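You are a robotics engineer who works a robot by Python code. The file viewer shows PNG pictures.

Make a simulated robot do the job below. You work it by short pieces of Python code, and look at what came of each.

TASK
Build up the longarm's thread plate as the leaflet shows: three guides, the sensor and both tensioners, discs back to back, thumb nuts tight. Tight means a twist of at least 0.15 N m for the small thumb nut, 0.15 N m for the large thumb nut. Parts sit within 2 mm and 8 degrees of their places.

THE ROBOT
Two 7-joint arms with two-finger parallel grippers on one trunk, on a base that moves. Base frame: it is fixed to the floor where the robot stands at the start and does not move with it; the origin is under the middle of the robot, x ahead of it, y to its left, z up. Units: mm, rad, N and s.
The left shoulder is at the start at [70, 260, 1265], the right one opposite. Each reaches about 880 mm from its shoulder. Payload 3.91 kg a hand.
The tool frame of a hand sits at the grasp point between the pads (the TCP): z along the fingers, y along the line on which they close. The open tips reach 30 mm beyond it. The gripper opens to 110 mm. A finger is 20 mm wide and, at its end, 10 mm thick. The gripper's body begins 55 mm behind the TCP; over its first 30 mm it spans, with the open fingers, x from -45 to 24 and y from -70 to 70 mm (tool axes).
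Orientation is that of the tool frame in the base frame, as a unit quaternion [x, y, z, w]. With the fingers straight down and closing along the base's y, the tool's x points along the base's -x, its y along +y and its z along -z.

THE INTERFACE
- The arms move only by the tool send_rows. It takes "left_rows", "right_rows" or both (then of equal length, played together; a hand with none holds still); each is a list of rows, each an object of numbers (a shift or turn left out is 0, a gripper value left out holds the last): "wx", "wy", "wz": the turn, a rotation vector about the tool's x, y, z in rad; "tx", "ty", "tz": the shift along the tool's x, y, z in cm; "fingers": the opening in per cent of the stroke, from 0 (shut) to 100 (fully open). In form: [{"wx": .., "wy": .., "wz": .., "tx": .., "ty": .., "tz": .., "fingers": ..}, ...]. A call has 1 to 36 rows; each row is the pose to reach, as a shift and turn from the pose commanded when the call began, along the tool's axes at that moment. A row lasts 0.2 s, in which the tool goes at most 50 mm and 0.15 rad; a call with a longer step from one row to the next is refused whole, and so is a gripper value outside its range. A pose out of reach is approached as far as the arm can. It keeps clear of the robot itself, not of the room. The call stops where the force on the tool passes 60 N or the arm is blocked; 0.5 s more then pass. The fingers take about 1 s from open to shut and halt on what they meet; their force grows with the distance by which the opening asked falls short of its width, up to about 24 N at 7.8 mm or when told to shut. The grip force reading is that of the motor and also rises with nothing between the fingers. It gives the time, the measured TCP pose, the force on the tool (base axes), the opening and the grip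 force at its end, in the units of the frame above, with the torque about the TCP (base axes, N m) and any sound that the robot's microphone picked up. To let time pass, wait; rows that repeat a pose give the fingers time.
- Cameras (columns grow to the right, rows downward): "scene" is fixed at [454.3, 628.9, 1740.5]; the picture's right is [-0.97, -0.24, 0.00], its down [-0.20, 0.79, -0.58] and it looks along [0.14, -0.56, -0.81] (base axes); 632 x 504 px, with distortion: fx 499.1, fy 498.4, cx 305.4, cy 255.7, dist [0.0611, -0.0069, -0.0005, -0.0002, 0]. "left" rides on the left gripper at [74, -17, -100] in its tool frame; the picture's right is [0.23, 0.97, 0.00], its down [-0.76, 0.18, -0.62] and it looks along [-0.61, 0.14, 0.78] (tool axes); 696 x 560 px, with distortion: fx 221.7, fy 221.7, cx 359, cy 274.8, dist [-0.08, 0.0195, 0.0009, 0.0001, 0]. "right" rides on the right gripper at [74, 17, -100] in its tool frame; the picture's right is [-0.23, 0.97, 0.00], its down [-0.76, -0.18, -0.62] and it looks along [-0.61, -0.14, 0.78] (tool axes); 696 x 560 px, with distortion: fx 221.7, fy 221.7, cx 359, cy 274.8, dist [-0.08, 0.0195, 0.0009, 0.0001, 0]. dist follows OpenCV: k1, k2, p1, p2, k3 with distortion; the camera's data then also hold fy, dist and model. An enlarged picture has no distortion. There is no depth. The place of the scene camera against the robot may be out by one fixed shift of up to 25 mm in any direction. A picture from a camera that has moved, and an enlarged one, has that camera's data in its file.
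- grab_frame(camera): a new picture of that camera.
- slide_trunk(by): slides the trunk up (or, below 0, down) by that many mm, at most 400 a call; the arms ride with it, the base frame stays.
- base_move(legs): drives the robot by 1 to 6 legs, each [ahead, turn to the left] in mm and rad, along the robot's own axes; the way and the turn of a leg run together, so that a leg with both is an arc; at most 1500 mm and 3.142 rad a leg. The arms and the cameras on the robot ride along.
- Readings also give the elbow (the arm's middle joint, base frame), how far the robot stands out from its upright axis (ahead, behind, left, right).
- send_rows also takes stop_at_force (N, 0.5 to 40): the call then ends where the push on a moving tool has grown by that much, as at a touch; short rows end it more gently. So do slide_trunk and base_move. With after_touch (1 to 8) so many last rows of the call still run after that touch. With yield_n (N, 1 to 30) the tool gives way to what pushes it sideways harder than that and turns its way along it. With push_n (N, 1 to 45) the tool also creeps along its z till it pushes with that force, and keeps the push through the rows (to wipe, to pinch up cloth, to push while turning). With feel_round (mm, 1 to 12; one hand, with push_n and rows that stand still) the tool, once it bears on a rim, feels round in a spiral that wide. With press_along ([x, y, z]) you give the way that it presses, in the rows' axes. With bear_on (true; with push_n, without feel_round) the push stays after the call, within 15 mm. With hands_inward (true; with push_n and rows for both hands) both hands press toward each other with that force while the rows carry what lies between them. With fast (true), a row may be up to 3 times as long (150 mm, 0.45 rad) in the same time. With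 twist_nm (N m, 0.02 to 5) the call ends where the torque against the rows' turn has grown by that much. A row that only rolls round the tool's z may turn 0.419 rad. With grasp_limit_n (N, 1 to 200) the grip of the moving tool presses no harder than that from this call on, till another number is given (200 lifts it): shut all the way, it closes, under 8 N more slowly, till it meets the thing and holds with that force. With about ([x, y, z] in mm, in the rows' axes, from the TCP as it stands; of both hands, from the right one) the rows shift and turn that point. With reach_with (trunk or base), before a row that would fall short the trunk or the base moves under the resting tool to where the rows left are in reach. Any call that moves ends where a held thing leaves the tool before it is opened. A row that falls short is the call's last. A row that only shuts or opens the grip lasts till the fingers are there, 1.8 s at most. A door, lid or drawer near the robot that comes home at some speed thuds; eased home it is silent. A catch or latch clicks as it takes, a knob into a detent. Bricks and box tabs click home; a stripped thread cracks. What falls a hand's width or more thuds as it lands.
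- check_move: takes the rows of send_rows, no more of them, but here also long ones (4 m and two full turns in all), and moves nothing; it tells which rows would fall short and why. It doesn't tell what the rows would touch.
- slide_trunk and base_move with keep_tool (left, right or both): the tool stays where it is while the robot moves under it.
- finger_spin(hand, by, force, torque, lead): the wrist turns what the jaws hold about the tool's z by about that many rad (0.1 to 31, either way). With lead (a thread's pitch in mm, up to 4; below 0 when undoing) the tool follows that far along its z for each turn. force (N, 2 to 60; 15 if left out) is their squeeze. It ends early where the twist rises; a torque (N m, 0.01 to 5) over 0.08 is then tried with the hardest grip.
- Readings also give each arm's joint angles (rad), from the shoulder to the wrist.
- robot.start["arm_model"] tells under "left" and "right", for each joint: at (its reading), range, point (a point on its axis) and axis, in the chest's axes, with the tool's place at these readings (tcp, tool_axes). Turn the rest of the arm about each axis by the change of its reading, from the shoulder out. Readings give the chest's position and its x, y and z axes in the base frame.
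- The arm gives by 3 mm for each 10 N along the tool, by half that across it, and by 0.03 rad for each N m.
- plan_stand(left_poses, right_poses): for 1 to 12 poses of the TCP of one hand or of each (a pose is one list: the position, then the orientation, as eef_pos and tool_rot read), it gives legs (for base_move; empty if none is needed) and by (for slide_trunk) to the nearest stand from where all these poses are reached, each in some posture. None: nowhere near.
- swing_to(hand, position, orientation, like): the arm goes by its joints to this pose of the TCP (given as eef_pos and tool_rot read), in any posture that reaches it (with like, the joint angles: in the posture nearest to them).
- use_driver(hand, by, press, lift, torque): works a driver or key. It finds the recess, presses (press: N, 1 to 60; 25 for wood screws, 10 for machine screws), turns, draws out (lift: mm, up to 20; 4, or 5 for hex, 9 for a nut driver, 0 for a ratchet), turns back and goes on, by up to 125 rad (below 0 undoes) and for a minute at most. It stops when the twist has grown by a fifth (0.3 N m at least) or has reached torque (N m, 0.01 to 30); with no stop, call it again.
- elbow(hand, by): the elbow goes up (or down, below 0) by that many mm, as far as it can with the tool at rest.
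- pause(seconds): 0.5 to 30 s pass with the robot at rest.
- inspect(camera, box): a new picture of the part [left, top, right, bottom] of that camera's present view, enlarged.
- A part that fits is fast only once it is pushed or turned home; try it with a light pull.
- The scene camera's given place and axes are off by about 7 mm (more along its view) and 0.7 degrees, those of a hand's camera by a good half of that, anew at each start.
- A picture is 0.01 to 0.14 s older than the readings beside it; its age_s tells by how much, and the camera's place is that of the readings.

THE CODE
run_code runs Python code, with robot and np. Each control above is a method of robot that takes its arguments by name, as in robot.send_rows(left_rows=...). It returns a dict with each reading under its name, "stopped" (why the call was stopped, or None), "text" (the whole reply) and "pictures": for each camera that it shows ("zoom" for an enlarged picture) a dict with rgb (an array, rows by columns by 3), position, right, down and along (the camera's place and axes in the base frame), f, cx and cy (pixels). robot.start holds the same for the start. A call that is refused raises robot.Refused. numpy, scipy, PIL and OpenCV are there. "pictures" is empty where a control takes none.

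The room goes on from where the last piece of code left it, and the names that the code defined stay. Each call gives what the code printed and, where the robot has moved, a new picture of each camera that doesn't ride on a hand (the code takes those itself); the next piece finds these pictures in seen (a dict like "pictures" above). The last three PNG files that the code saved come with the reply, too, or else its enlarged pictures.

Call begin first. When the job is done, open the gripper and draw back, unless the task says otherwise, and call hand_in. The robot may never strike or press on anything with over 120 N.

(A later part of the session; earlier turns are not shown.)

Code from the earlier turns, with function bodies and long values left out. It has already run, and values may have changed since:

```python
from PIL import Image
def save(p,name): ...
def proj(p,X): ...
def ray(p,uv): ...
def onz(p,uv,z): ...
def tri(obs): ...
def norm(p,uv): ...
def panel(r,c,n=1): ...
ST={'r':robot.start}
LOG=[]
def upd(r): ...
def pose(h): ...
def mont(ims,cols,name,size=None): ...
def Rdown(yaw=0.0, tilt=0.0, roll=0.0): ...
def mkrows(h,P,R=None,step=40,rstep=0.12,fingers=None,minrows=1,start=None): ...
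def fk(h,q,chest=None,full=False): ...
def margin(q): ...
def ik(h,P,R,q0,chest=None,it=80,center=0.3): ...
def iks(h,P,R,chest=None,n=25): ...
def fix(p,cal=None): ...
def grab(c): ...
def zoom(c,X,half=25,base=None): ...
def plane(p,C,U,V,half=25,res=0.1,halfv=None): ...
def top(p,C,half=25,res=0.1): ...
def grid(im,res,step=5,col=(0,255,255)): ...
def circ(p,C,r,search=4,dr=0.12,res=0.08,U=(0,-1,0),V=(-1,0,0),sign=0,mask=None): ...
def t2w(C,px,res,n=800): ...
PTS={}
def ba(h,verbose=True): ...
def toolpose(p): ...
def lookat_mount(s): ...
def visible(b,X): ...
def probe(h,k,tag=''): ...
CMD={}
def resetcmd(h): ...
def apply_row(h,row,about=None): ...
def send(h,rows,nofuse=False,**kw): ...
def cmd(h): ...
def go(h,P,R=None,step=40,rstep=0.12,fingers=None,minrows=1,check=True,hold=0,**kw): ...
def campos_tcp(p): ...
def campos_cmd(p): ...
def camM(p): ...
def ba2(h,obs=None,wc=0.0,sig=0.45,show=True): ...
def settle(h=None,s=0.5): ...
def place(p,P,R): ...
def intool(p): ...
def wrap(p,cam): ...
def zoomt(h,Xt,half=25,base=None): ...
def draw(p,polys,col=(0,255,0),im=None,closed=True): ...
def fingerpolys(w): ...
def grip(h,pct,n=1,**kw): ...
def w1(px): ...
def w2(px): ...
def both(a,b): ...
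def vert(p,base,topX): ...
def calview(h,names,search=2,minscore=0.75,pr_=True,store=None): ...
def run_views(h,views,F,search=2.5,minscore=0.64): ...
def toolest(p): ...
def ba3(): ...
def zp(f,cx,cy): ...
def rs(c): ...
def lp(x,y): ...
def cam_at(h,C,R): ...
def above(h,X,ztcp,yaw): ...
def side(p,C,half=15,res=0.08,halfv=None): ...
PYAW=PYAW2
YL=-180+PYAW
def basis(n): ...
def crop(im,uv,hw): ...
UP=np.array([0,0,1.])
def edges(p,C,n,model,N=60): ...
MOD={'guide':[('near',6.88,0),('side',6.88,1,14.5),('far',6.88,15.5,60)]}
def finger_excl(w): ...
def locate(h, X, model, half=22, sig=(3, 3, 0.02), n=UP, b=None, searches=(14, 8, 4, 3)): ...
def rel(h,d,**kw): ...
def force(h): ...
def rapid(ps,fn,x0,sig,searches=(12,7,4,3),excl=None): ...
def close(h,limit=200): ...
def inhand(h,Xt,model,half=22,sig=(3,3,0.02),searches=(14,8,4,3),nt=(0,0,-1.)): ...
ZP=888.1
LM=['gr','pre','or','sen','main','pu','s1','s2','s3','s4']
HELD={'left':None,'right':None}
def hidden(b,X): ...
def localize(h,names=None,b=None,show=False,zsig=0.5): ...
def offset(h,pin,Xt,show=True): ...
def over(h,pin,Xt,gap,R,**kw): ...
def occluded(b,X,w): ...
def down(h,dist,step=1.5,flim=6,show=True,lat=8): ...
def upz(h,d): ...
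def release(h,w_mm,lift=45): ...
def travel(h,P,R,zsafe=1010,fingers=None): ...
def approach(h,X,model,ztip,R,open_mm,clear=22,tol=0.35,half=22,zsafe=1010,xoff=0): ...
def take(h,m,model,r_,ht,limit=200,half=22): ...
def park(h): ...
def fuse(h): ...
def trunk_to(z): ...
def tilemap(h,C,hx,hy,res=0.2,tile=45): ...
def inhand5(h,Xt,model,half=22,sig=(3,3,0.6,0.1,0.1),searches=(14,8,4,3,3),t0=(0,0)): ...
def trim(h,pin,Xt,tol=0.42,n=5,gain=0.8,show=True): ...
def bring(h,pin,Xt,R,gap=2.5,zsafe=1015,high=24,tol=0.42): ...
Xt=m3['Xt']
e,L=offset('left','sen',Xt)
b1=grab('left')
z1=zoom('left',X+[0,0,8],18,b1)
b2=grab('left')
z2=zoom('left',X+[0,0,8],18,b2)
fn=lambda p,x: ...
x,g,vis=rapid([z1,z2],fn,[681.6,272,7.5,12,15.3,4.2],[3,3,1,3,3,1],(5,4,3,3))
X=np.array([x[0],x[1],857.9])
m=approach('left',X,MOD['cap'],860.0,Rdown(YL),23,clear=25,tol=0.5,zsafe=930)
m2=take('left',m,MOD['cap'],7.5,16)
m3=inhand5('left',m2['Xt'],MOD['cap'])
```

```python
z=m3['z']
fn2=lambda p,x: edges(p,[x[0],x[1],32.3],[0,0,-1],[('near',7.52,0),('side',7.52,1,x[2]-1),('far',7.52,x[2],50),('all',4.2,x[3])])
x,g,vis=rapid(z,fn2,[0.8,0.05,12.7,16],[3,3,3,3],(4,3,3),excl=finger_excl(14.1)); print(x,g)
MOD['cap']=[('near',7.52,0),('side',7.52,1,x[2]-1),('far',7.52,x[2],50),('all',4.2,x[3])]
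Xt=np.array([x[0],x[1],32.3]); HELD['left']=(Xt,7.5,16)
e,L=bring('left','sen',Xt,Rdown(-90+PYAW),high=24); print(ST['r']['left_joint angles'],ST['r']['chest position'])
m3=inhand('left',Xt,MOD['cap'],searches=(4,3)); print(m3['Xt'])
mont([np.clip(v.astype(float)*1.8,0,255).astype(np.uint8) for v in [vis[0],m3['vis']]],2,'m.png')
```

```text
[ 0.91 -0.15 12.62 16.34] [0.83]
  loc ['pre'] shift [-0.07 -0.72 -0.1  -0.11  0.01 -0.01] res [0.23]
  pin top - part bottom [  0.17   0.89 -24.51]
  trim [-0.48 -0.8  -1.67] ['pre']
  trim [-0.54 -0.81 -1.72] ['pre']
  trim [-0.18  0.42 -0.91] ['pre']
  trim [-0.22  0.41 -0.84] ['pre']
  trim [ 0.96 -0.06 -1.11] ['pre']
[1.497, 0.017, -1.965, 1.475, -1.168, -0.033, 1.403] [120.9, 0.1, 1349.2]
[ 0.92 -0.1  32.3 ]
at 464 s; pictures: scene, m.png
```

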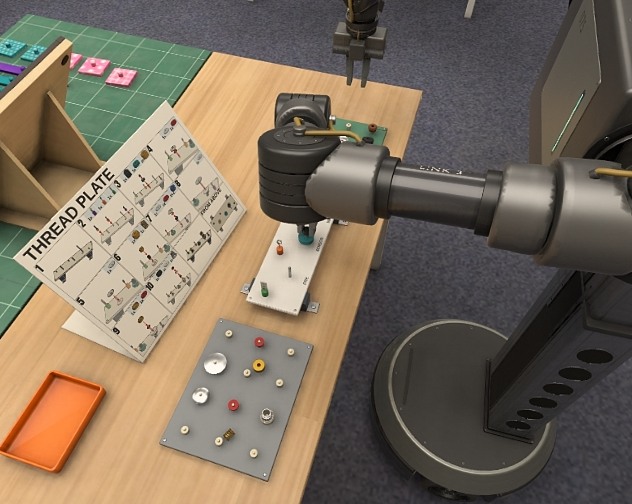

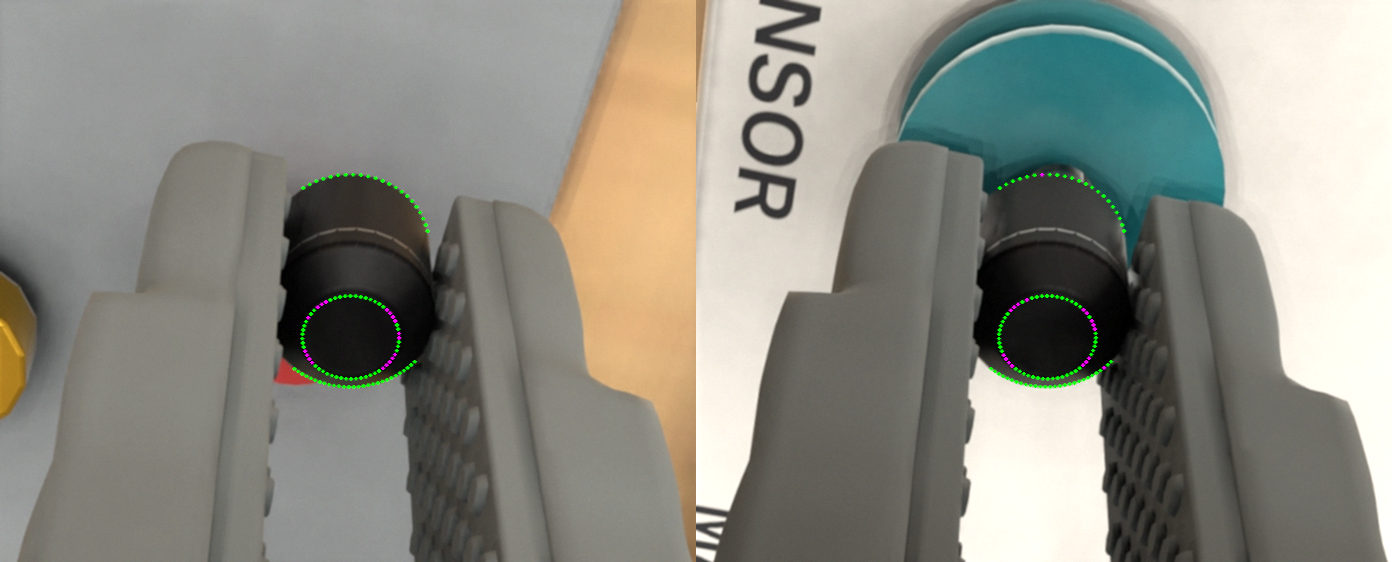

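```python
def hop(h,d,up=6):
    P,R=cmd(h); d=np.array(d,float); rows=[]
    for v in [d+[0,0,up],d+[0,0,up],d+[0,0,up/2],d,d]:
        t=R.inv().apply(v)/10; rows.append(dict(tx=float(t[0]),ty=float(t[1]),tz=float(t[2])))
    send(h,rows); settle()
def trim(h,pin,Xt,tol=0.42,n=6,gain=0.7,show=True,gap=2.5):
    for i in range(n):
        e,L=offset(h,pin,Xt,show=False)
        if show: print('  trim',e,L['used'])
        if np.hypot(e[0],e[1])<tol+0.04*i or i==n-1: break
        hop(h,[gain*e[0],gain*e[1],0.7*(e[2]+gap)])
    return e,L
e,L=trim('left','sen',Xt)
if np.hypot(e[0],e[1])<0.65 and abs(e[2]+2.5)<1.8:
    o=down('left',-e[2]+15,flim=7)
e,L=offset('left','sen',Xt); m3=inhand('left',Xt,MOD['cap'],searches=(4,3)); print(m3['Xt'])
Image.fromarray(m3['vis']).save('m.png')
```

```text
trim [ 0.96 -0.06 -1.11] ['pre']
  trim [-0.48  0.33 -3.01] ['pre']
  trim [-0.18  0.16 -2.15] ['pre']
   z 949.6 read 950.3 [-0.17 -0.13 -0.03] 14.0
   z 948.2 read 948.6 [ 0.05 -0.11 -0.28] 14.0
   z 946.8 read 946.9 [-0.51 -0.39  0.12] 14.0
   z 945.3 read 946.9 [-0.47  0.01  0.02] 14.0
   z 943.9 read 944.7 [-0.38  0.23  0.24] 14.0
   z 942.5 read 942.0 [-0.41 -0.35  0.09] 14.0
   z 941.0 read 940.4 [-0.26 -0.11  0.19] 14.0
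   z 939.6 read 940.6 [-0.48  0.2  -0.1 ] 14.0
   z 938.2 read 938.5 [ 0.03 -0.1   0.05] 14.0
   z 936.7 read 938.4 [-0.34  0.07  1.04] 14.0
   z 935.3 read 938.4 [ 0.34 -0.83  4.89] 14.0
   z 933.9 read 938.4 [ 0.18 -0.48  7.52] 14.0
  loc ['pre'] shift [-0.49  0.34 -0.01  0.04  0.06  0.02] res [0.16]
  pin top - part bottom [-0.16  0.23  9.94]
[ 0.88 -0.18 32.3 ]
at 478 s; pictures: scene, m.png
```

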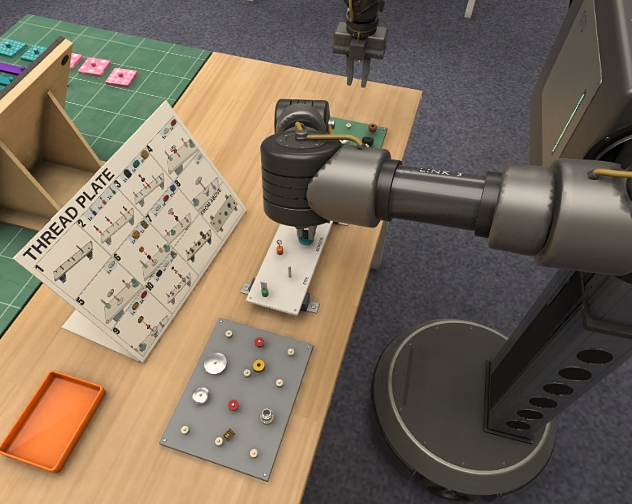

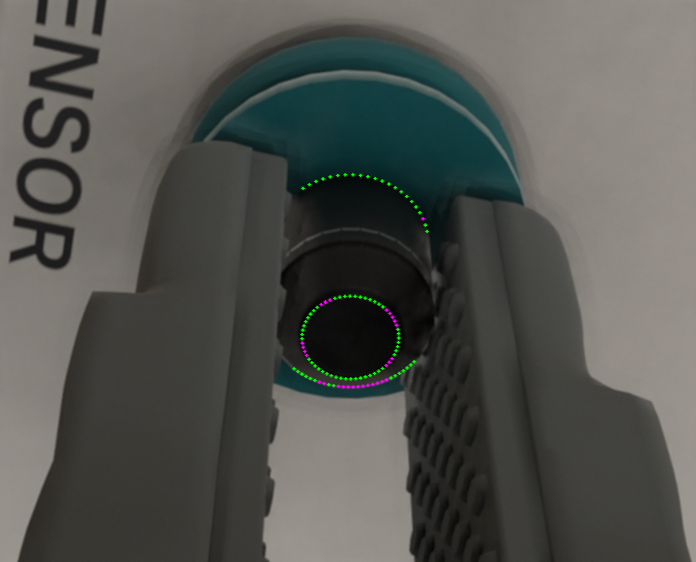

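```python
def down(h,dist,step=1.5,flim=6,show=True,lat=8,snapstop=False):
    n=int(np.ceil(dist/step-1e-6)); out=[]
    for i in range(n):
        P,R=cmd(h); d=R.inv().apply([0,0,-dist/n]); row=dict(tx=float(d[0]/10),ty=float(d[1]/10),tz=float(d[2]/10))
        r=send(h,[row]*4,nofuse=True); F=force(h); out.append((cmd(h)[0][2],F))
        last=F[2]>flim or np.hypot(F[0],F[1])>lat or r['stopped'] or (snapstop and 'snap' in r['text'])
        if show and (np.linalg.norm(F)>0.9 or last or i==n-1): print('   z %.1f read %.1f'%(cmd(h)[0][2],r[h+'_eef_pos'][2]),F,r[h+'_grip_width'])
        if last: break
    return out
o=down('left',8,step=1,flim=20,snapstop=True)
e,L=offset('left','sen',Xt); m3=inhand('left',Xt,MOD['cap'],searches=(4,3)); print(m3['Xt'])
Image.fromarray(m3['vis']).save('m.png')
```

```text
heard: snap
   z 932.9 read 938.4 [ 0.07  0.1  12.51] 14.0
  loc ['pre'] shift [-0.5   0.37 -0.01  0.04  0.06  0.02] res [0.17]
  pin top - part bottom [-0.18  0.17  9.97]
[ 0.81 -0.21 32.3 ]
at 479 s; pictures: scene, m.png
```

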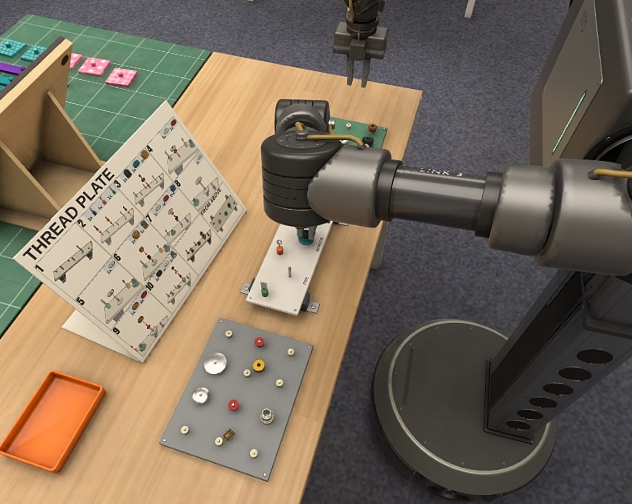

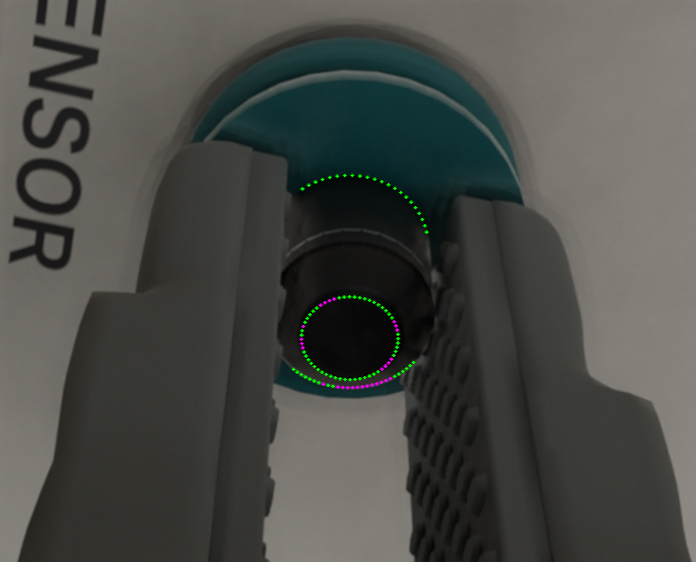

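```python
upz('left',4); release('left',24,60); LM.remove('sen')
MOD['felt']=[('all',9.48,3.5),('all',3.5,3.5),('near',9.48,0,50)]
X=np.r_[PTS['f2'][0][:2],868.0]
m=approach('left',X,MOD['felt'],867.2,Rdown(-90),27,clear=22,tol=0.5,zsafe=1000)
fn2=lambda p,x: edges(p,[x[0],x[1],871.5],UP,[('all',x[2],0),('all',x[3],0),('near',x[2],-x[4],50)])
x,g,vis=rapid(m['z'],fn2,[m['X'][0],m['X'][1],9.48,3.5,3.5],[1,1,1,1,2],(6,4,3)); print(x,g)
MOD['felt']=[('all',9.48,3.5),('all',3.5,3.5),('near',9.48,3.5-x[4],50)]
m2=take('left',m,MOD['felt'],9.5,4,limit=10)
m3=inhand5('left',m2['Xt'],MOD['felt'])
mont([vis[0],m3['vis']],2,'m.png')
```

```text
z 936.9 read 939.1 [-1.09 -1.33  3.85]
  hover [646.32 272.42 868.  ] [-0.71 -0.58 51.73] 0.91
  low [646.98 273.11 868.  ] [ 0.53 -0.04 29.89] 0.93 [0.1  0.41 0.  ]
[646.97 273.12   9.45   3.56   3.37] [0.93]
  closed: width 18.2 force 9.4 F [-0.18  0.24  0.03]
  gripped [ 0.29 -0.11 29.89] 0.98
  lifted [ 0.26 -0.13 29.89] 0.98 18.2
  in hand [ 0.22 -0.12 29.99] tilt deg [-0.05  0.11] [0.98]
at 494 s; pictures: scene, m.png
```

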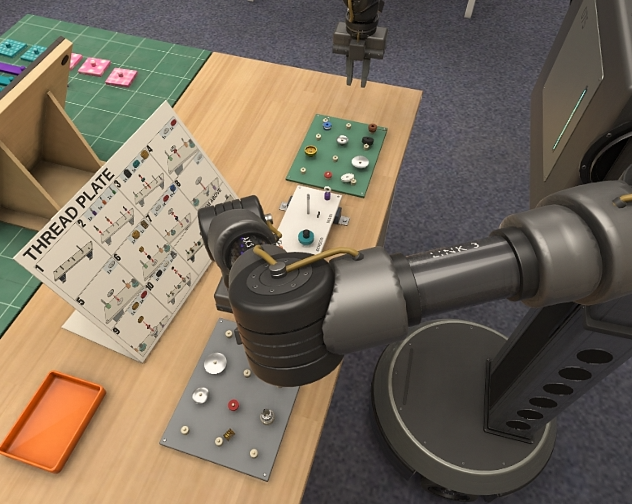

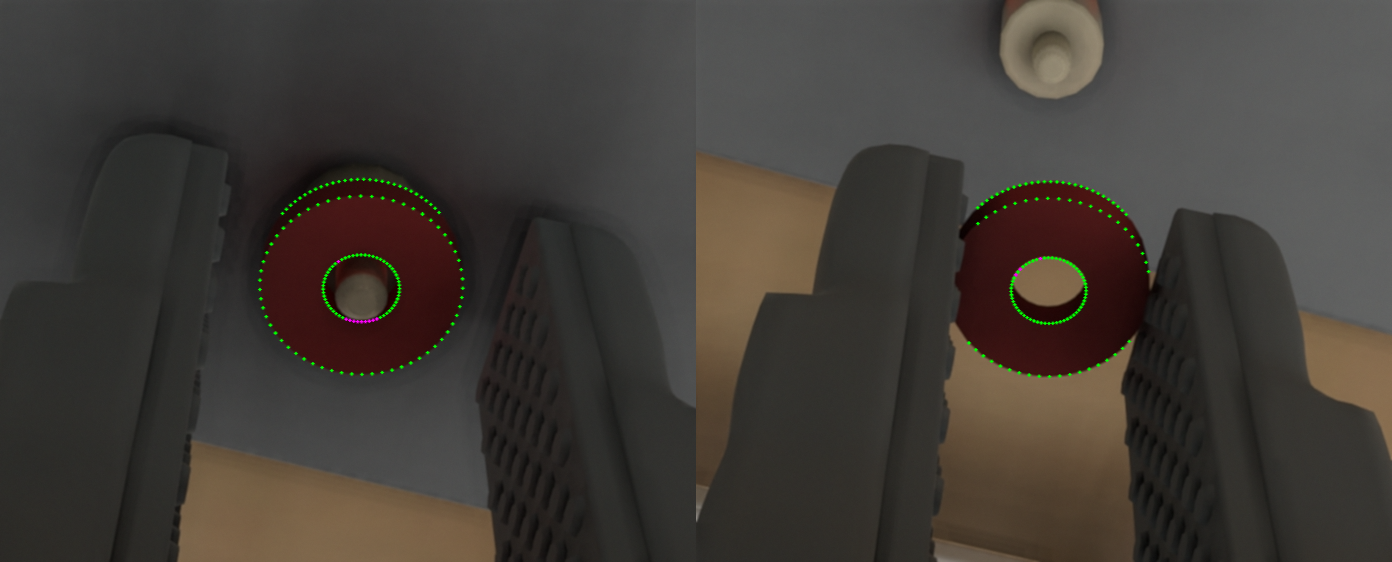

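```python
def put(h,pin,Xt,R,model,zrest,half=22,high=26,zsafe=1015,flim=2.0,short=0.0,tilt=True):
    # zrest: height of the part's bottom when it rests
    e,L=bring(h,pin,Xt,R,high=high,zsafe=zsafe)
    m=inhand5(h,Xt,model,half=half,searches=(6,4,3)) if tilt else inhand(h,Xt,model,half=half,searches=(6,4,3))
    ims=[m['vis']]
    if not(np.hypot(e[0],e[1])<0.7 and abs(e[2]+2.5)<1.8 and np.linalg.norm((m['Xt']-Xt)[:2])<0.6):
        Image.fromarray(m['vis']).save('m.png'); raise RuntimeError('not aligned')
    o=down(h,-e[2]+4.5,flim=flim)
    if o[-1][1][2]<flim:
        rest=PTS[pin][0][2]-4.5-zrest
        if rest>4: o=down(h,rest-3-max(short,0),step=3,flim=flim,lat=4)
        if o[-1][1][2]<flim: o=down(h,6 if short==0 else 3,step=1,flim=flim,lat=4)
    e,L=offset(h,pin,Xt,show=False); print('  part bottom at',PTS[pin][0][2]-e[2],'want',zrest,'lateral',e[:2])
    m=inhand5(h,Xt,model,half=half,searches=(6,4,3)) if tilt else inhand(h,Xt,model,half=half,searches=(6,4,3)); ims.append(m['vis'])
    mont(ims,2,'m.png')
    return PTS[pin][0][2]-e[2]
Xt=m3['Xt']
zb=put('left','pre',Xt,Rdown(-90+PYAW),MOD['felt'],ZP)
```

```text
loc ['s3', 's4'] shift [-0.24 -0.31  0.27 -0.06  0.02  0.12] res [0.59 0.69]
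  pin top - part bottom [  0.01  -0.08 -26.59]
  trim [-0.12  0.56 -2.78] ['s3', 's4']
  trim [-0.48 -0.06 -1.76] ['s3', 's4']
  trim [ 0.12 -0.79 -2.7 ] ['s3', 's4']
  trim [-0.84 -0.13 -2.64] ['s3', 's4']
  trim [ 0.5   0.51 -2.63] ['s3', 's4']
  trim [ 0.13 -0.16 -2.27] ['s3', 's4']
  in hand [ 0.23 -0.13 30.05] tilt deg [-0.23 -0.12] [0.95]
   z 947.7 read 948.1 [-0.23 -0.18  0.22] 17.8
   z 921.0 read 921.2 [ 0.03 -0.2  -0.15] 17.8
   z 917.0 read 918.0 [-0.16  0.48  2.73] 17.8
  part bottom at 887.9979899789157 want 888.1 lateral [-0.14  0.  ]
  in hand [ 0.22 -0.1  30.11] tilt deg [-0.08 -0.12] [0.86]
at 524 s; pictures: scene, m.png
```

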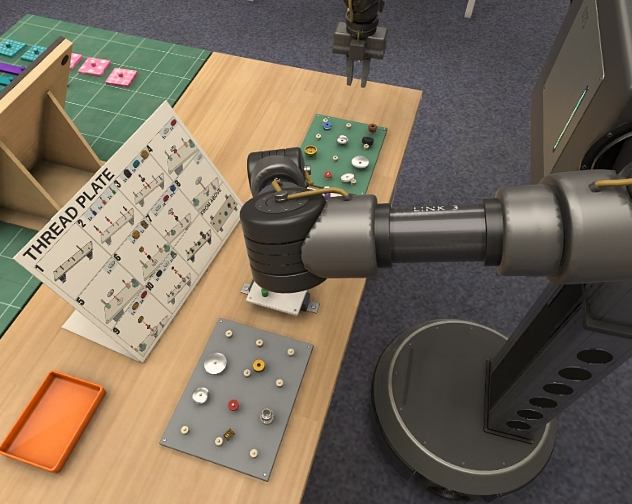

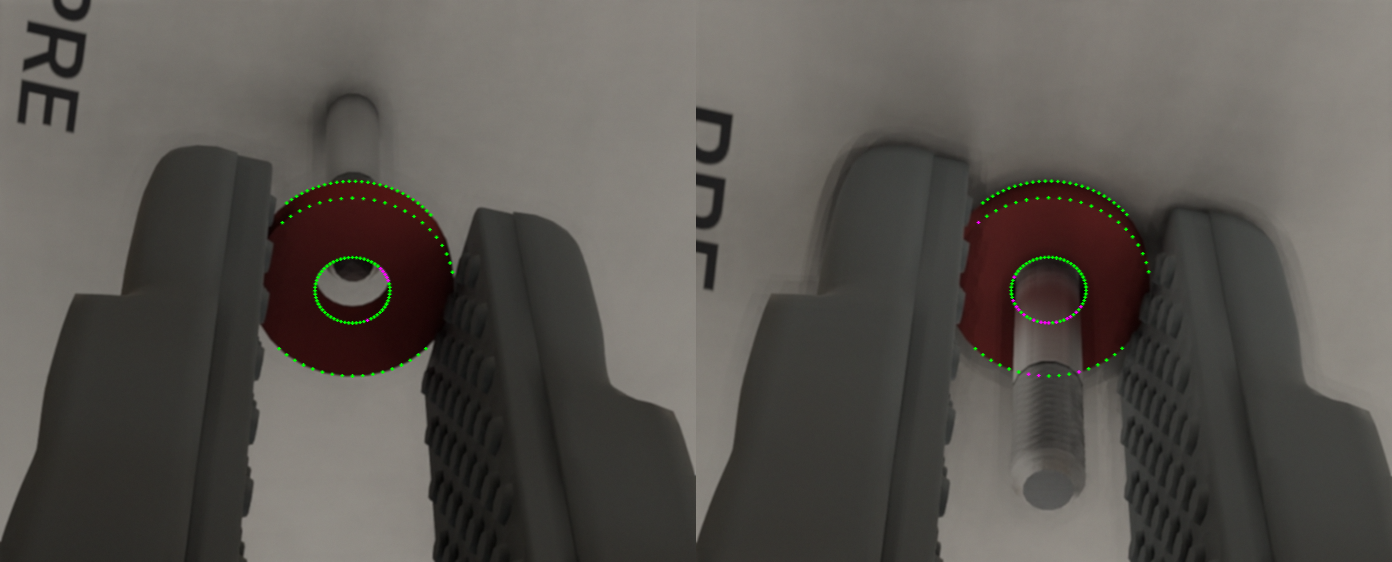

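```python
upz('left',1.2); release('left',27,60)
X=np.array([718.3,396.3,868.])
travel('left',cam_at('left',[X[0],X[1],1065],Rdown(-90)),Rdown(-90),zsafe=1000,fingers=40/1.1); settle(); z1=zoom('left',X,24)
go('left',[X[0],X[1],925],Rdown(-90),hold=1); settle(); z2=zoom('left',X,24)
go('left',[X[0]-5,X[1]+40,925],Rdown(-90,-30),hold=1); settle(); z3=zoom('left',X,24)
fn=lambda p,x: edges(p,[x[0],x[1],0],UP,[('all',x[2],x[3]),('all',x[4],x[5]),('near',x[2],x[6],50)])
x,g,vis=rapid([z1,z2,z3],fn,[X[0],X[1],15,868,3.5,871,866.5],[3,3,1,3,.5,3,3],(16,10,6,4,3)); print(x,g)
mont(vis,3,'m.png',(640,515))
```

```text
z 918.2 read 918.0 [-0.11  0.17  0.48]
[718.39 396.95  15.33 867.11   3.43 871.46 866.9 ] [0.4  0.46 0.55]
at 535 s; pictures: scene, m.png
```

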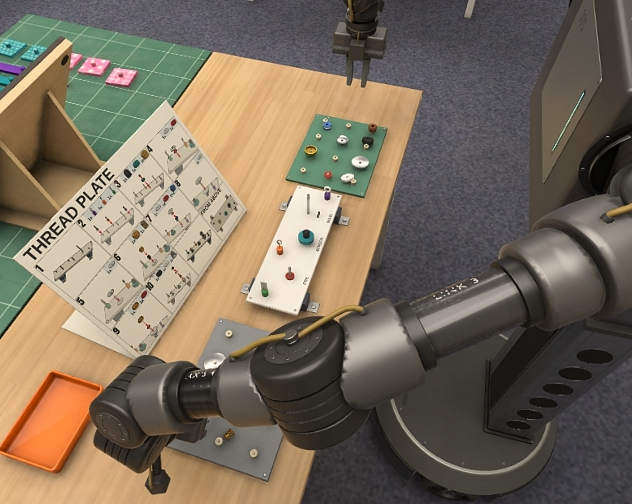

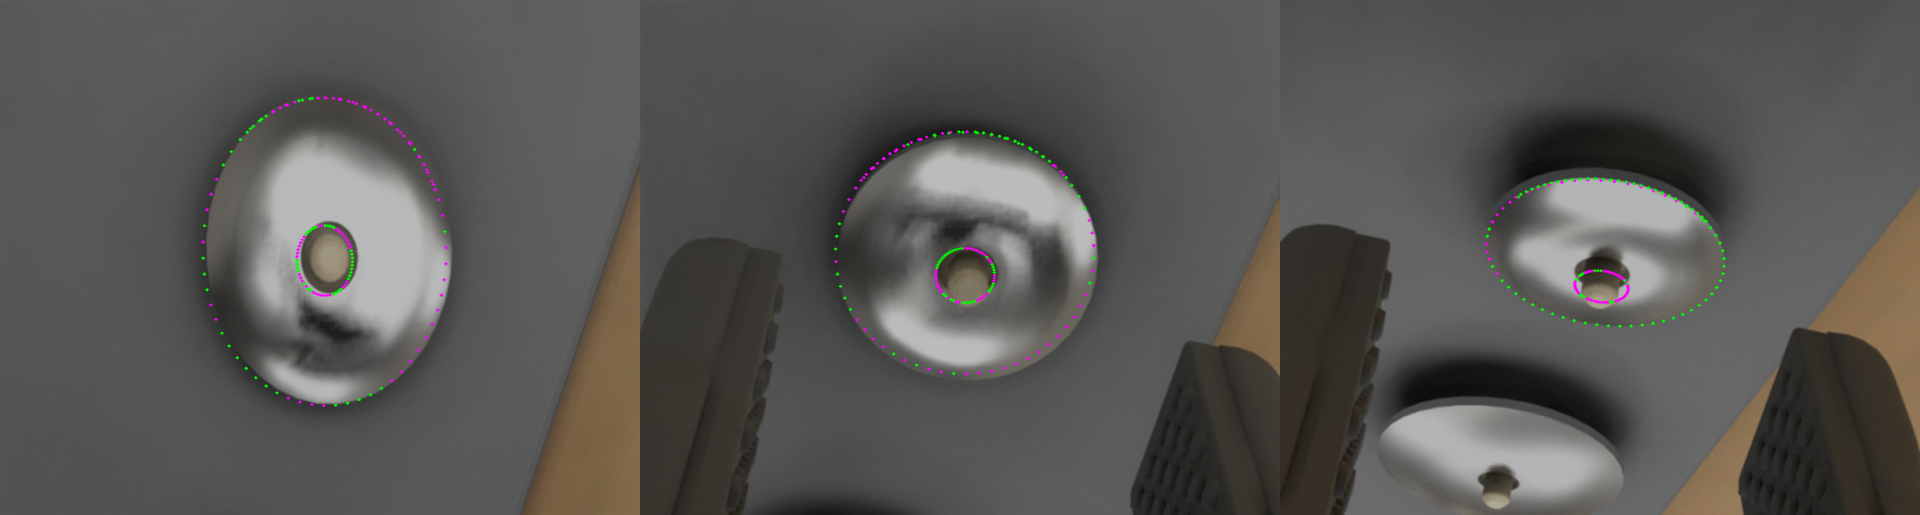

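```python
def multifit(ps,fn,x0,sig,searches=(10,7,4,3,3),vs=0.45,excl=None):
    n=len(x0); ps=[dict(p,idx=i) for i,p in enumerate(ps)]
    def f(p,x):
        X,T=fn(p,x[:n]); return X+x[n+3*p['idx']:n+3*p['idx']+3],T
    x,g,vis=rapid(ps,f,np.r_[x0,np.zeros(3*len(ps))],np.r_[sig,np.ones(3*len(ps))*vs],searches,excl)
    print(x[:n],g,'offs',x[n:]); return x[:n],vis
x,vis=multifit([z1,z2,z3],fn,[718.8,396.5,15.5,867,3.5,869.3,865.5],[3,3,1,3,.5,3,3])
mont(vis,3,'m.png',(640,515))
```

```text
[718.6  396.81  15.48 867.1    3.54 869.53 865.5 ] [0.98 0.91 0.92] offs [ 0.27  0.59  0.01  0.25 -0.5   0.09 -0.33  0.18 -0.09]
at 535 s; pictures: m.png
```

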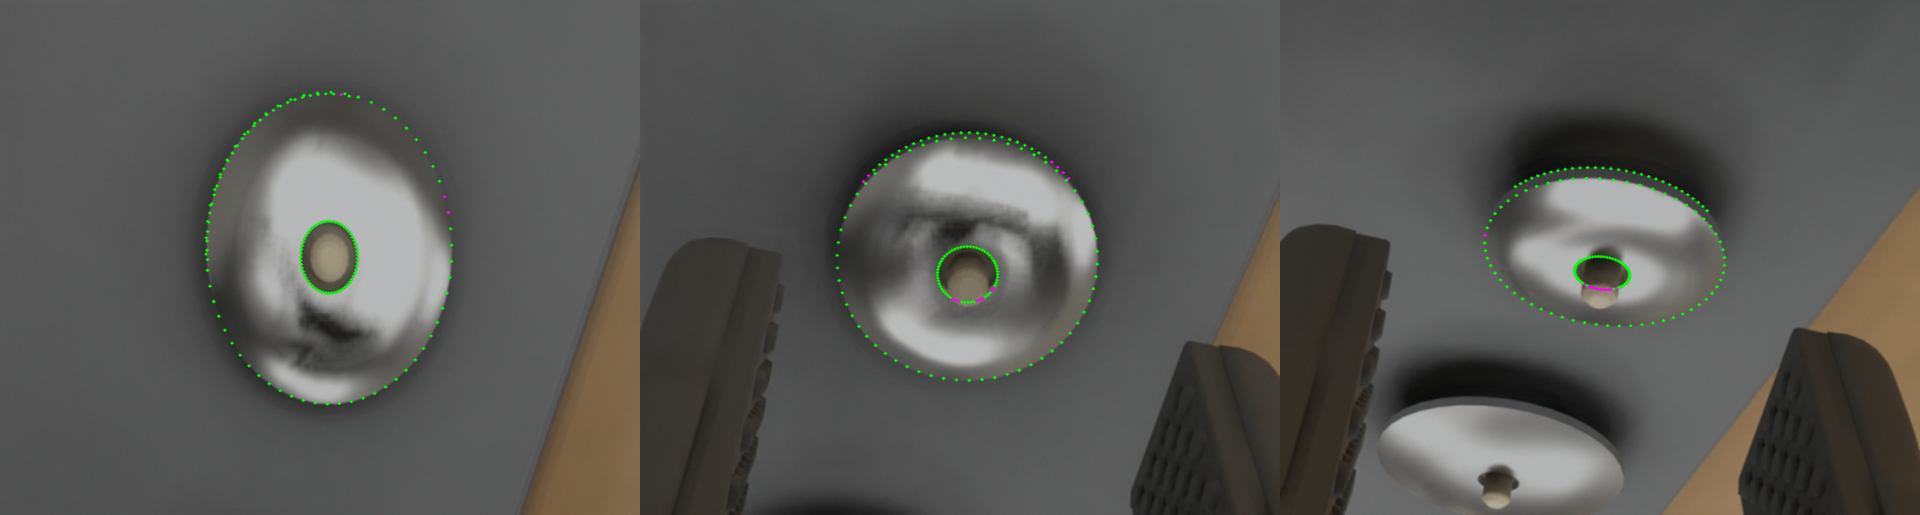

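```python
MOD['sdome']=[('all',15.5,-0.9),('all',3.52,1.55),('near',15.5,-2.5,50)]
X=np.array([718.7,396.7,868.0])
go('left',[X[0],X[1],935],Rdown(-90))
m=approach('left',X,MOD['sdome'],863.5,Rdown(-90),39,clear=22,tol=0.5,zsafe=930,half=26)
m2=take('left',m,MOD['sdome'],15.5,4,limit=10,half=26)
m3=inhand5('left',m2['Xt'],MOD['sdome'],half=26,searches=(8,5,3,3))
mont([m['vis'],m3['vis']],2,'m.png')
```

```text
hover [717.86 397.46 868.  ] [ 0.5   0.14 47.72] 0.92
  low [718.79 397.05 868.  ] [-0.6   0.12 26.33] 0.82 [-0.24 -0.12  0.4 ]
  closed: width 30.4 force 9.2 F [0.05 0.11 0.69]
  gripped [-0.74 -0.05 26.32] 0.87
  lifted [-0.75 -0.03 26.32] 0.94 30.4
  in hand [-0.78 -0.02 26.36] tilt deg [ 0.23 -0.26] [0.91]
at 546 s; pictures: scene, m.png
```

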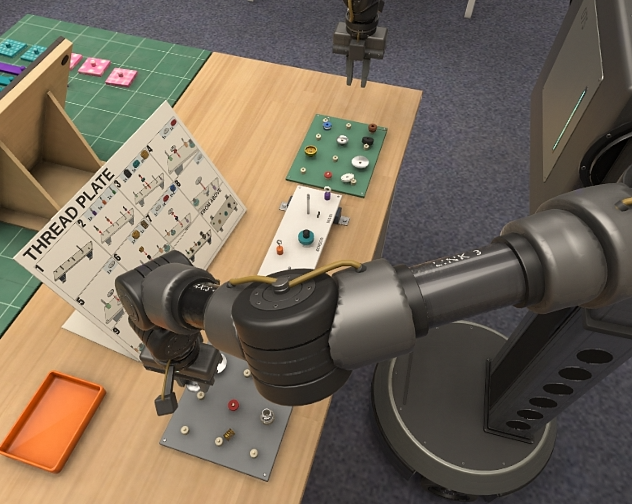

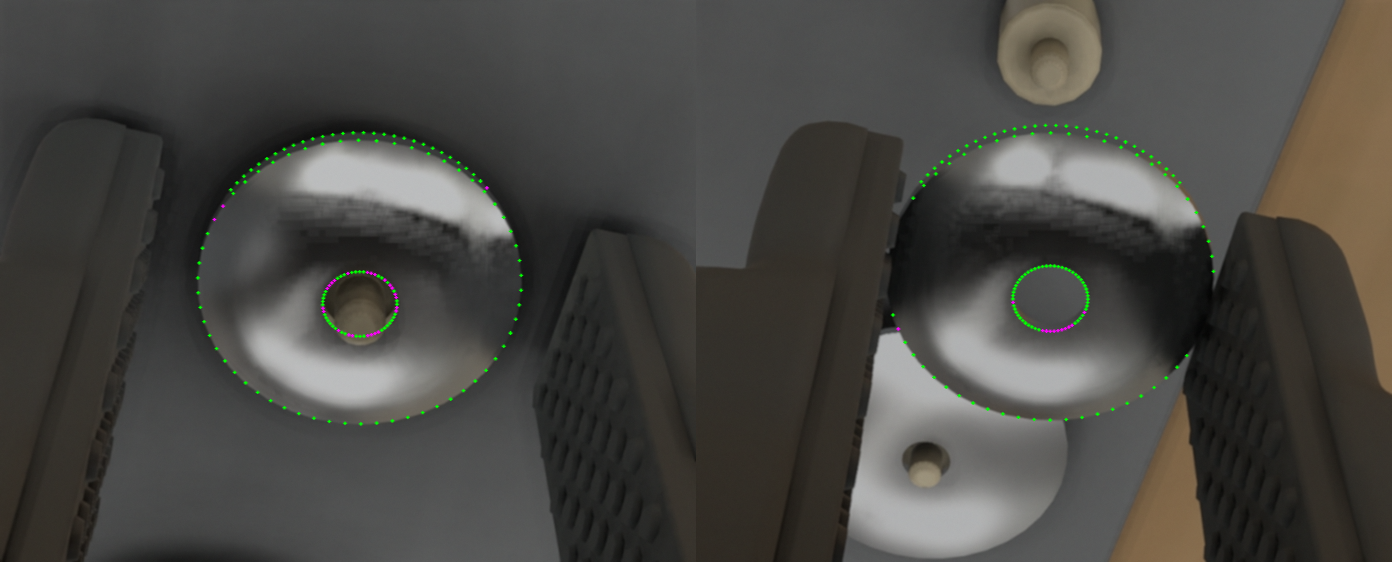

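```python
Xt=m3['Xt']; HELD['left']=(Xt+[0,0,2.5],15.5,4)
zb=put('left','pre',Xt,Rdown(-90+PYAW),MOD['sdome'],891.8,half=26,high=36)
```

```text
loc ['s3', 's4'] shift [ 0.25  0.01  0.11  0.   -0.06 -0.13] res [0.59 0.54]
  pin top - part bottom [ -0.6    0.22 -35.89]
  trim [ 0.03  0.66 -1.91] ['s3', 's4']
  trim [ 0.3  -0.06 -2.65] ['s3', 's4']
  in hand [-0.72 -0.07 26.24] tilt deg [ 0.18 -0.16] [0.93]
   z 944.2 read 943.7 [-0.39  0.01  0.02] 30.4
   z 932.7 read 932.5 [-0.66 -0.14  1.57] 30.4
   z 924.1 read 924.1 [ 0.77 -0.71  0.01] 30.4
   z 921.2 read 921.1 [ 0.73 -0.43 -0.25] 30.4
   z 917.2 read 918.4 [ 0.02 -0.99  1.51] 30.4
   z 916.2 read 918.4 [1.5  0.39 5.13] 30.4
  part bottom at 891.8144195368947 want 891.8 lateral [ 0.17 -0.16]
  in hand [-0.76 -0.06 26.22] tilt deg [ 0.46 -0.45] [0.82]
at 570 s; pictures: scene, m.png
```

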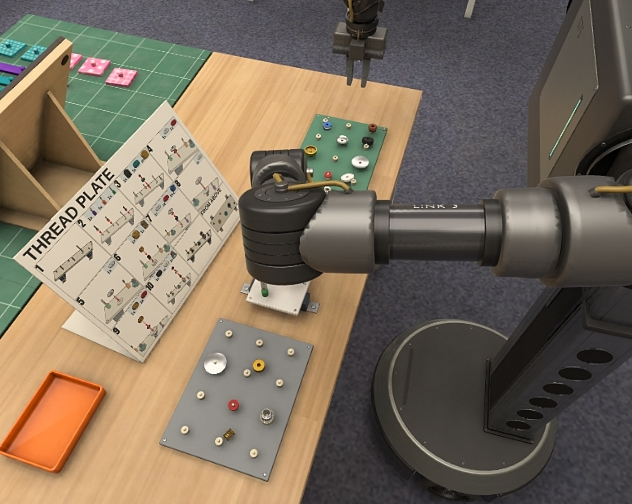

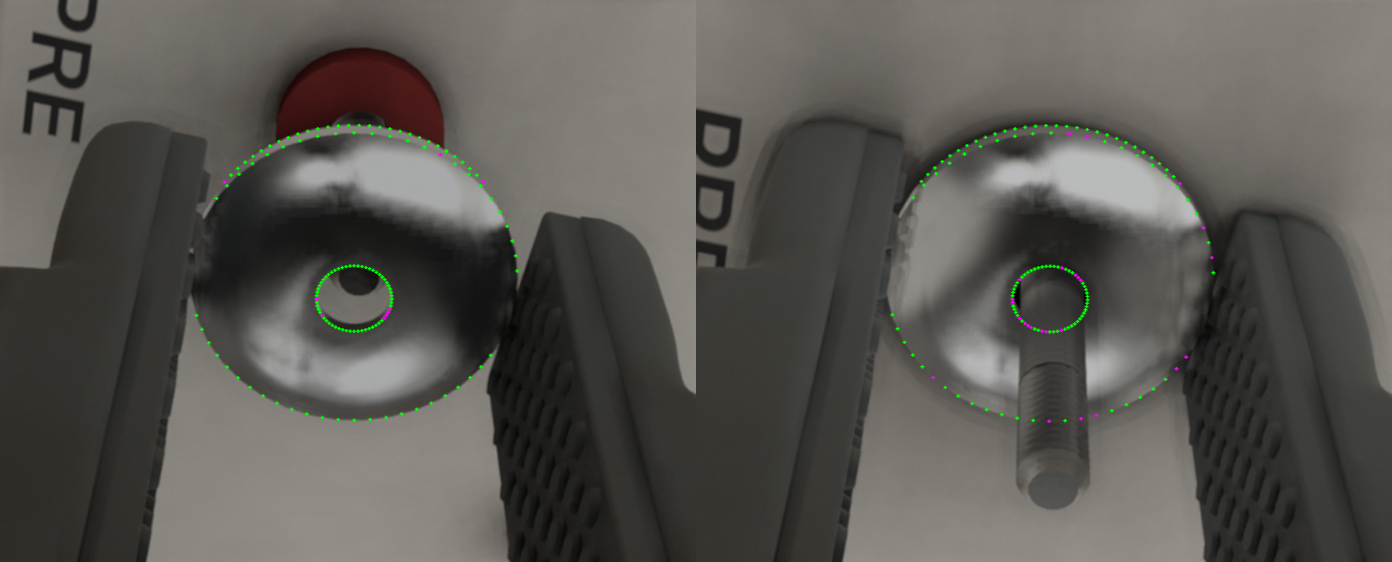

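```python
upz('left',2.2); release('left',39,60); park('left')
X=np.array([610.4,-321.5,868.])
travel('right',cam_at('right',[X[0],X[1],1070],Rdown(90)),Rdown(90),zsafe=1000,fingers=40/1.1); settle(); z1=zoom('right',X,24)
go('right',[X[0],X[1],925],Rdown(90),hold=1); settle(); z2=zoom('right',X,24)
fn=lambda p,x: edges(p,[x[0],x[1],0],UP,[('all',x[2],x[3]),('all',x[4],x[5]),('near',x[2],x[6],50)])
x,vis=multifit([z1,z2],fn,[X[0],X[1],15.5,872.1,3.5,869.7,870.5],[3,3,.05,1,.5,1,1],searches=(14,9,5,3,3))
mont(vis,2,'m.png')
```

```text
z 918.4 read 918.4 [1.37 0.14 0.78]
[ 610.03 -321.03   15.51  871.81    3.55  869.46  871.8 ] [1.   0.97] offs [-0.7  -0.69  0.12 -0.06  0.19  0.03]
at 581 s; pictures: scene, m.png
```

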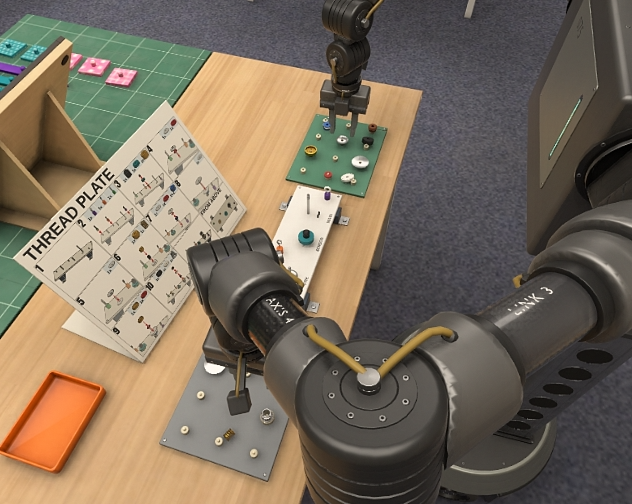

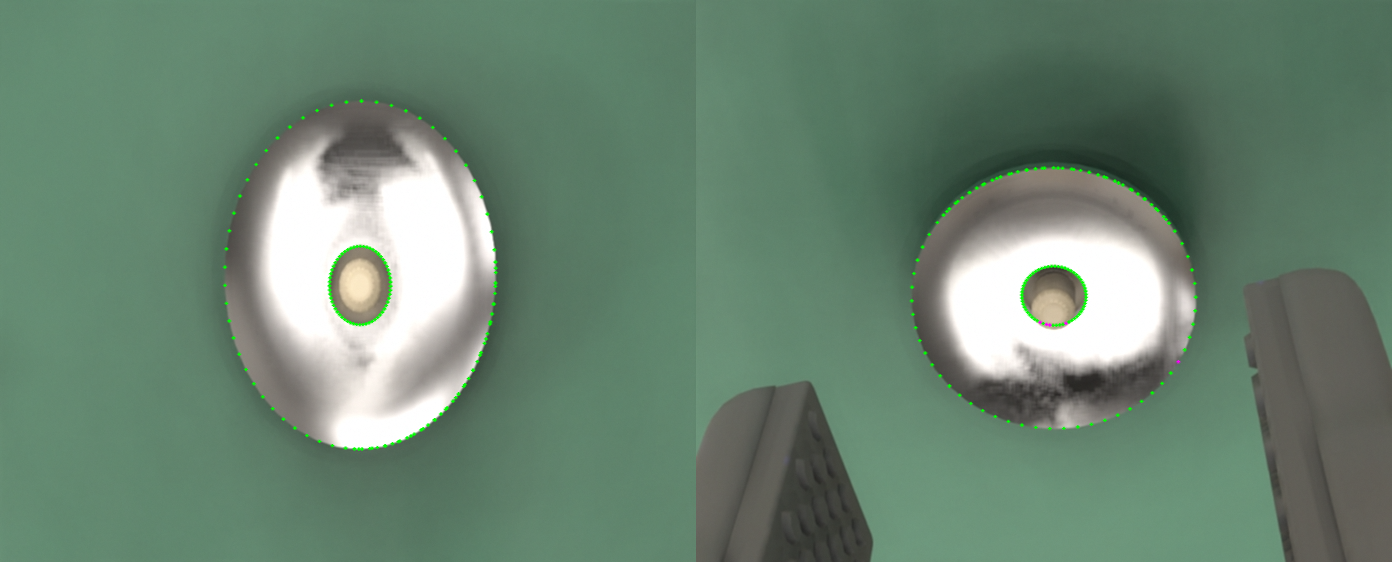

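```python
MOD['sdish']=[('all',15.5,4.0),('all',3.52,1.6)]
X=np.array([610.0,-321.1,868.0])
m=approach('right',X,MOD['sdish'],868.0,Rdown(90),39,clear=22,tol=0.5,zsafe=920,half=26)
m2=take('right',m,MOD['sdish'],15.5,4,limit=10,half=26)
m3=inhand5('right',m2['Xt'],MOD['sdish'],half=26,searches=(8,5,3,3))
mont([m['vis'],m3['vis']],2,'m.png')
travel('right',[590,-280,1030],Rdown(90),zsafe=1020)
def base(legs):
    r=upd(robot.base_move(legs=legs)); r=settle(1)
    for h in CMD: resetcmd(h)
    print(r['stopped'],r['robot x, y, heading'],r['chest position'],r['chest axes'][0],r['left_eef_pos'],r['right_eef_pos'])
base([[0,0.18]]); trunk_to(1310)
print(robot.check_move(right_rows=mkrows('right',PTS['pre'][0]+[0,0,90],Rdown(90+PYAW)))['text'])
```

```text
hover [ 610.86 -321.75  868.  ] [ 1.28 -0.95 52.46] 0.96
  low [ 609.76 -321.35  868.  ] [ 0.03  0.3  30.52] 0.88 [ 0.18  0.18 -0.07]
  closed: width 30.1 force 9.5 F [-0.27 -0.18  0.59]
  gripped [-0.16  0.13 30.52] 0.89
  lifted [-0.15  0.14 30.52] 0.99 30.1
  in hand [-0.13  0.15 30.51] tilt deg [-0.26 -0.19] [0.99]
  STOP: stopped in row 2 (right hand): the held thing left the tool; the commanded pose is now the measured one
   heard: thud
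None [117.5, -0.5, 0.178] [121.2, 0.3, 1339.1] [0.9838, 0.179, -0.0002] [521.6, 478.9, 1049.9] [641.9, -206.6, 1027.6]
trunk [121.7, 0.7, 1312.6] [520.7, 478.2, 1049.7] [642.1, -206.9, 1027.4] [1.901, 0.939, -2.073, 1.894, -1.286, 0.11, 0.92] [1.829, 0.716, -2.056, 1.991, -1.21, 0.047, 1.23] [322.1, 594.0, 1378.2]
every row is in reach
at 596 s; pictures: scene, m.png
```

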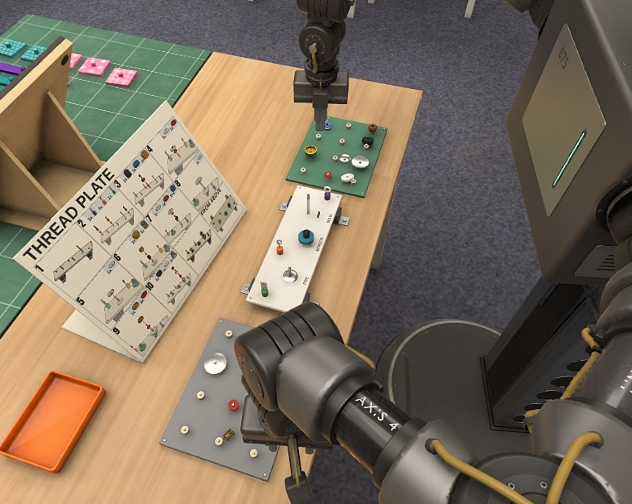

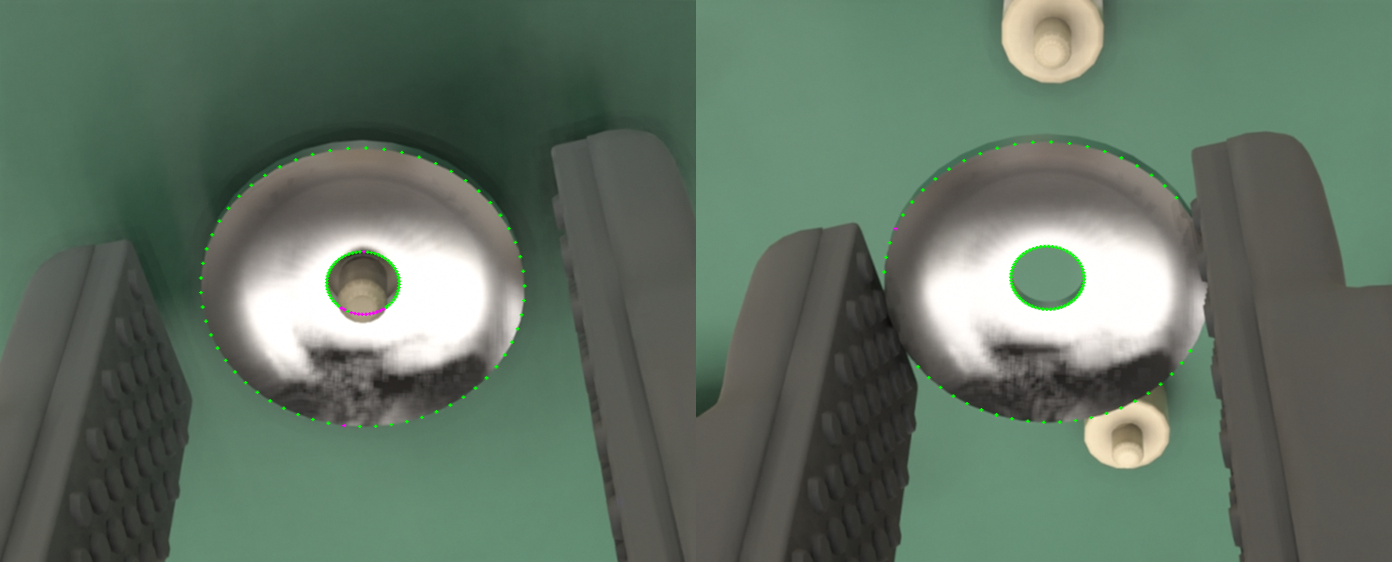

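```python
HELD['right']=None
print(LOG[-4:], ST['r']['right_grip_width'])
travel('right',[600,-210,1020],Rdown(90),zsafe=1020,fingers=100); settle()
im,bG=tilemap('right',[610,-280,865],95,110,res=0.2); Image.fromarray(im).save('m.png'); print(bG['position'])
z=robot.inspect(camera='scene',box=[305,125,385,189])['pictures']['zoom']; save(z,'m2.png')
```

```text
[('right', 588.4, [609.7, -321.8, 911.8], None), ('right', 590.0, [608.8, -322.8, 956.9], None), ('right', 591.5, [609.6, -322.8, 1020.3], None), ('right', 592.5, [596.9, -298.6, 1027.3], 'stopped in row 2 (right hand): the held thing left the tool; the commanded pose is now the measured one')] 0.0
[ 578.5  -284.19 1118.8 ]
at 598 s; pictures: scene, m.png, m2.png
```

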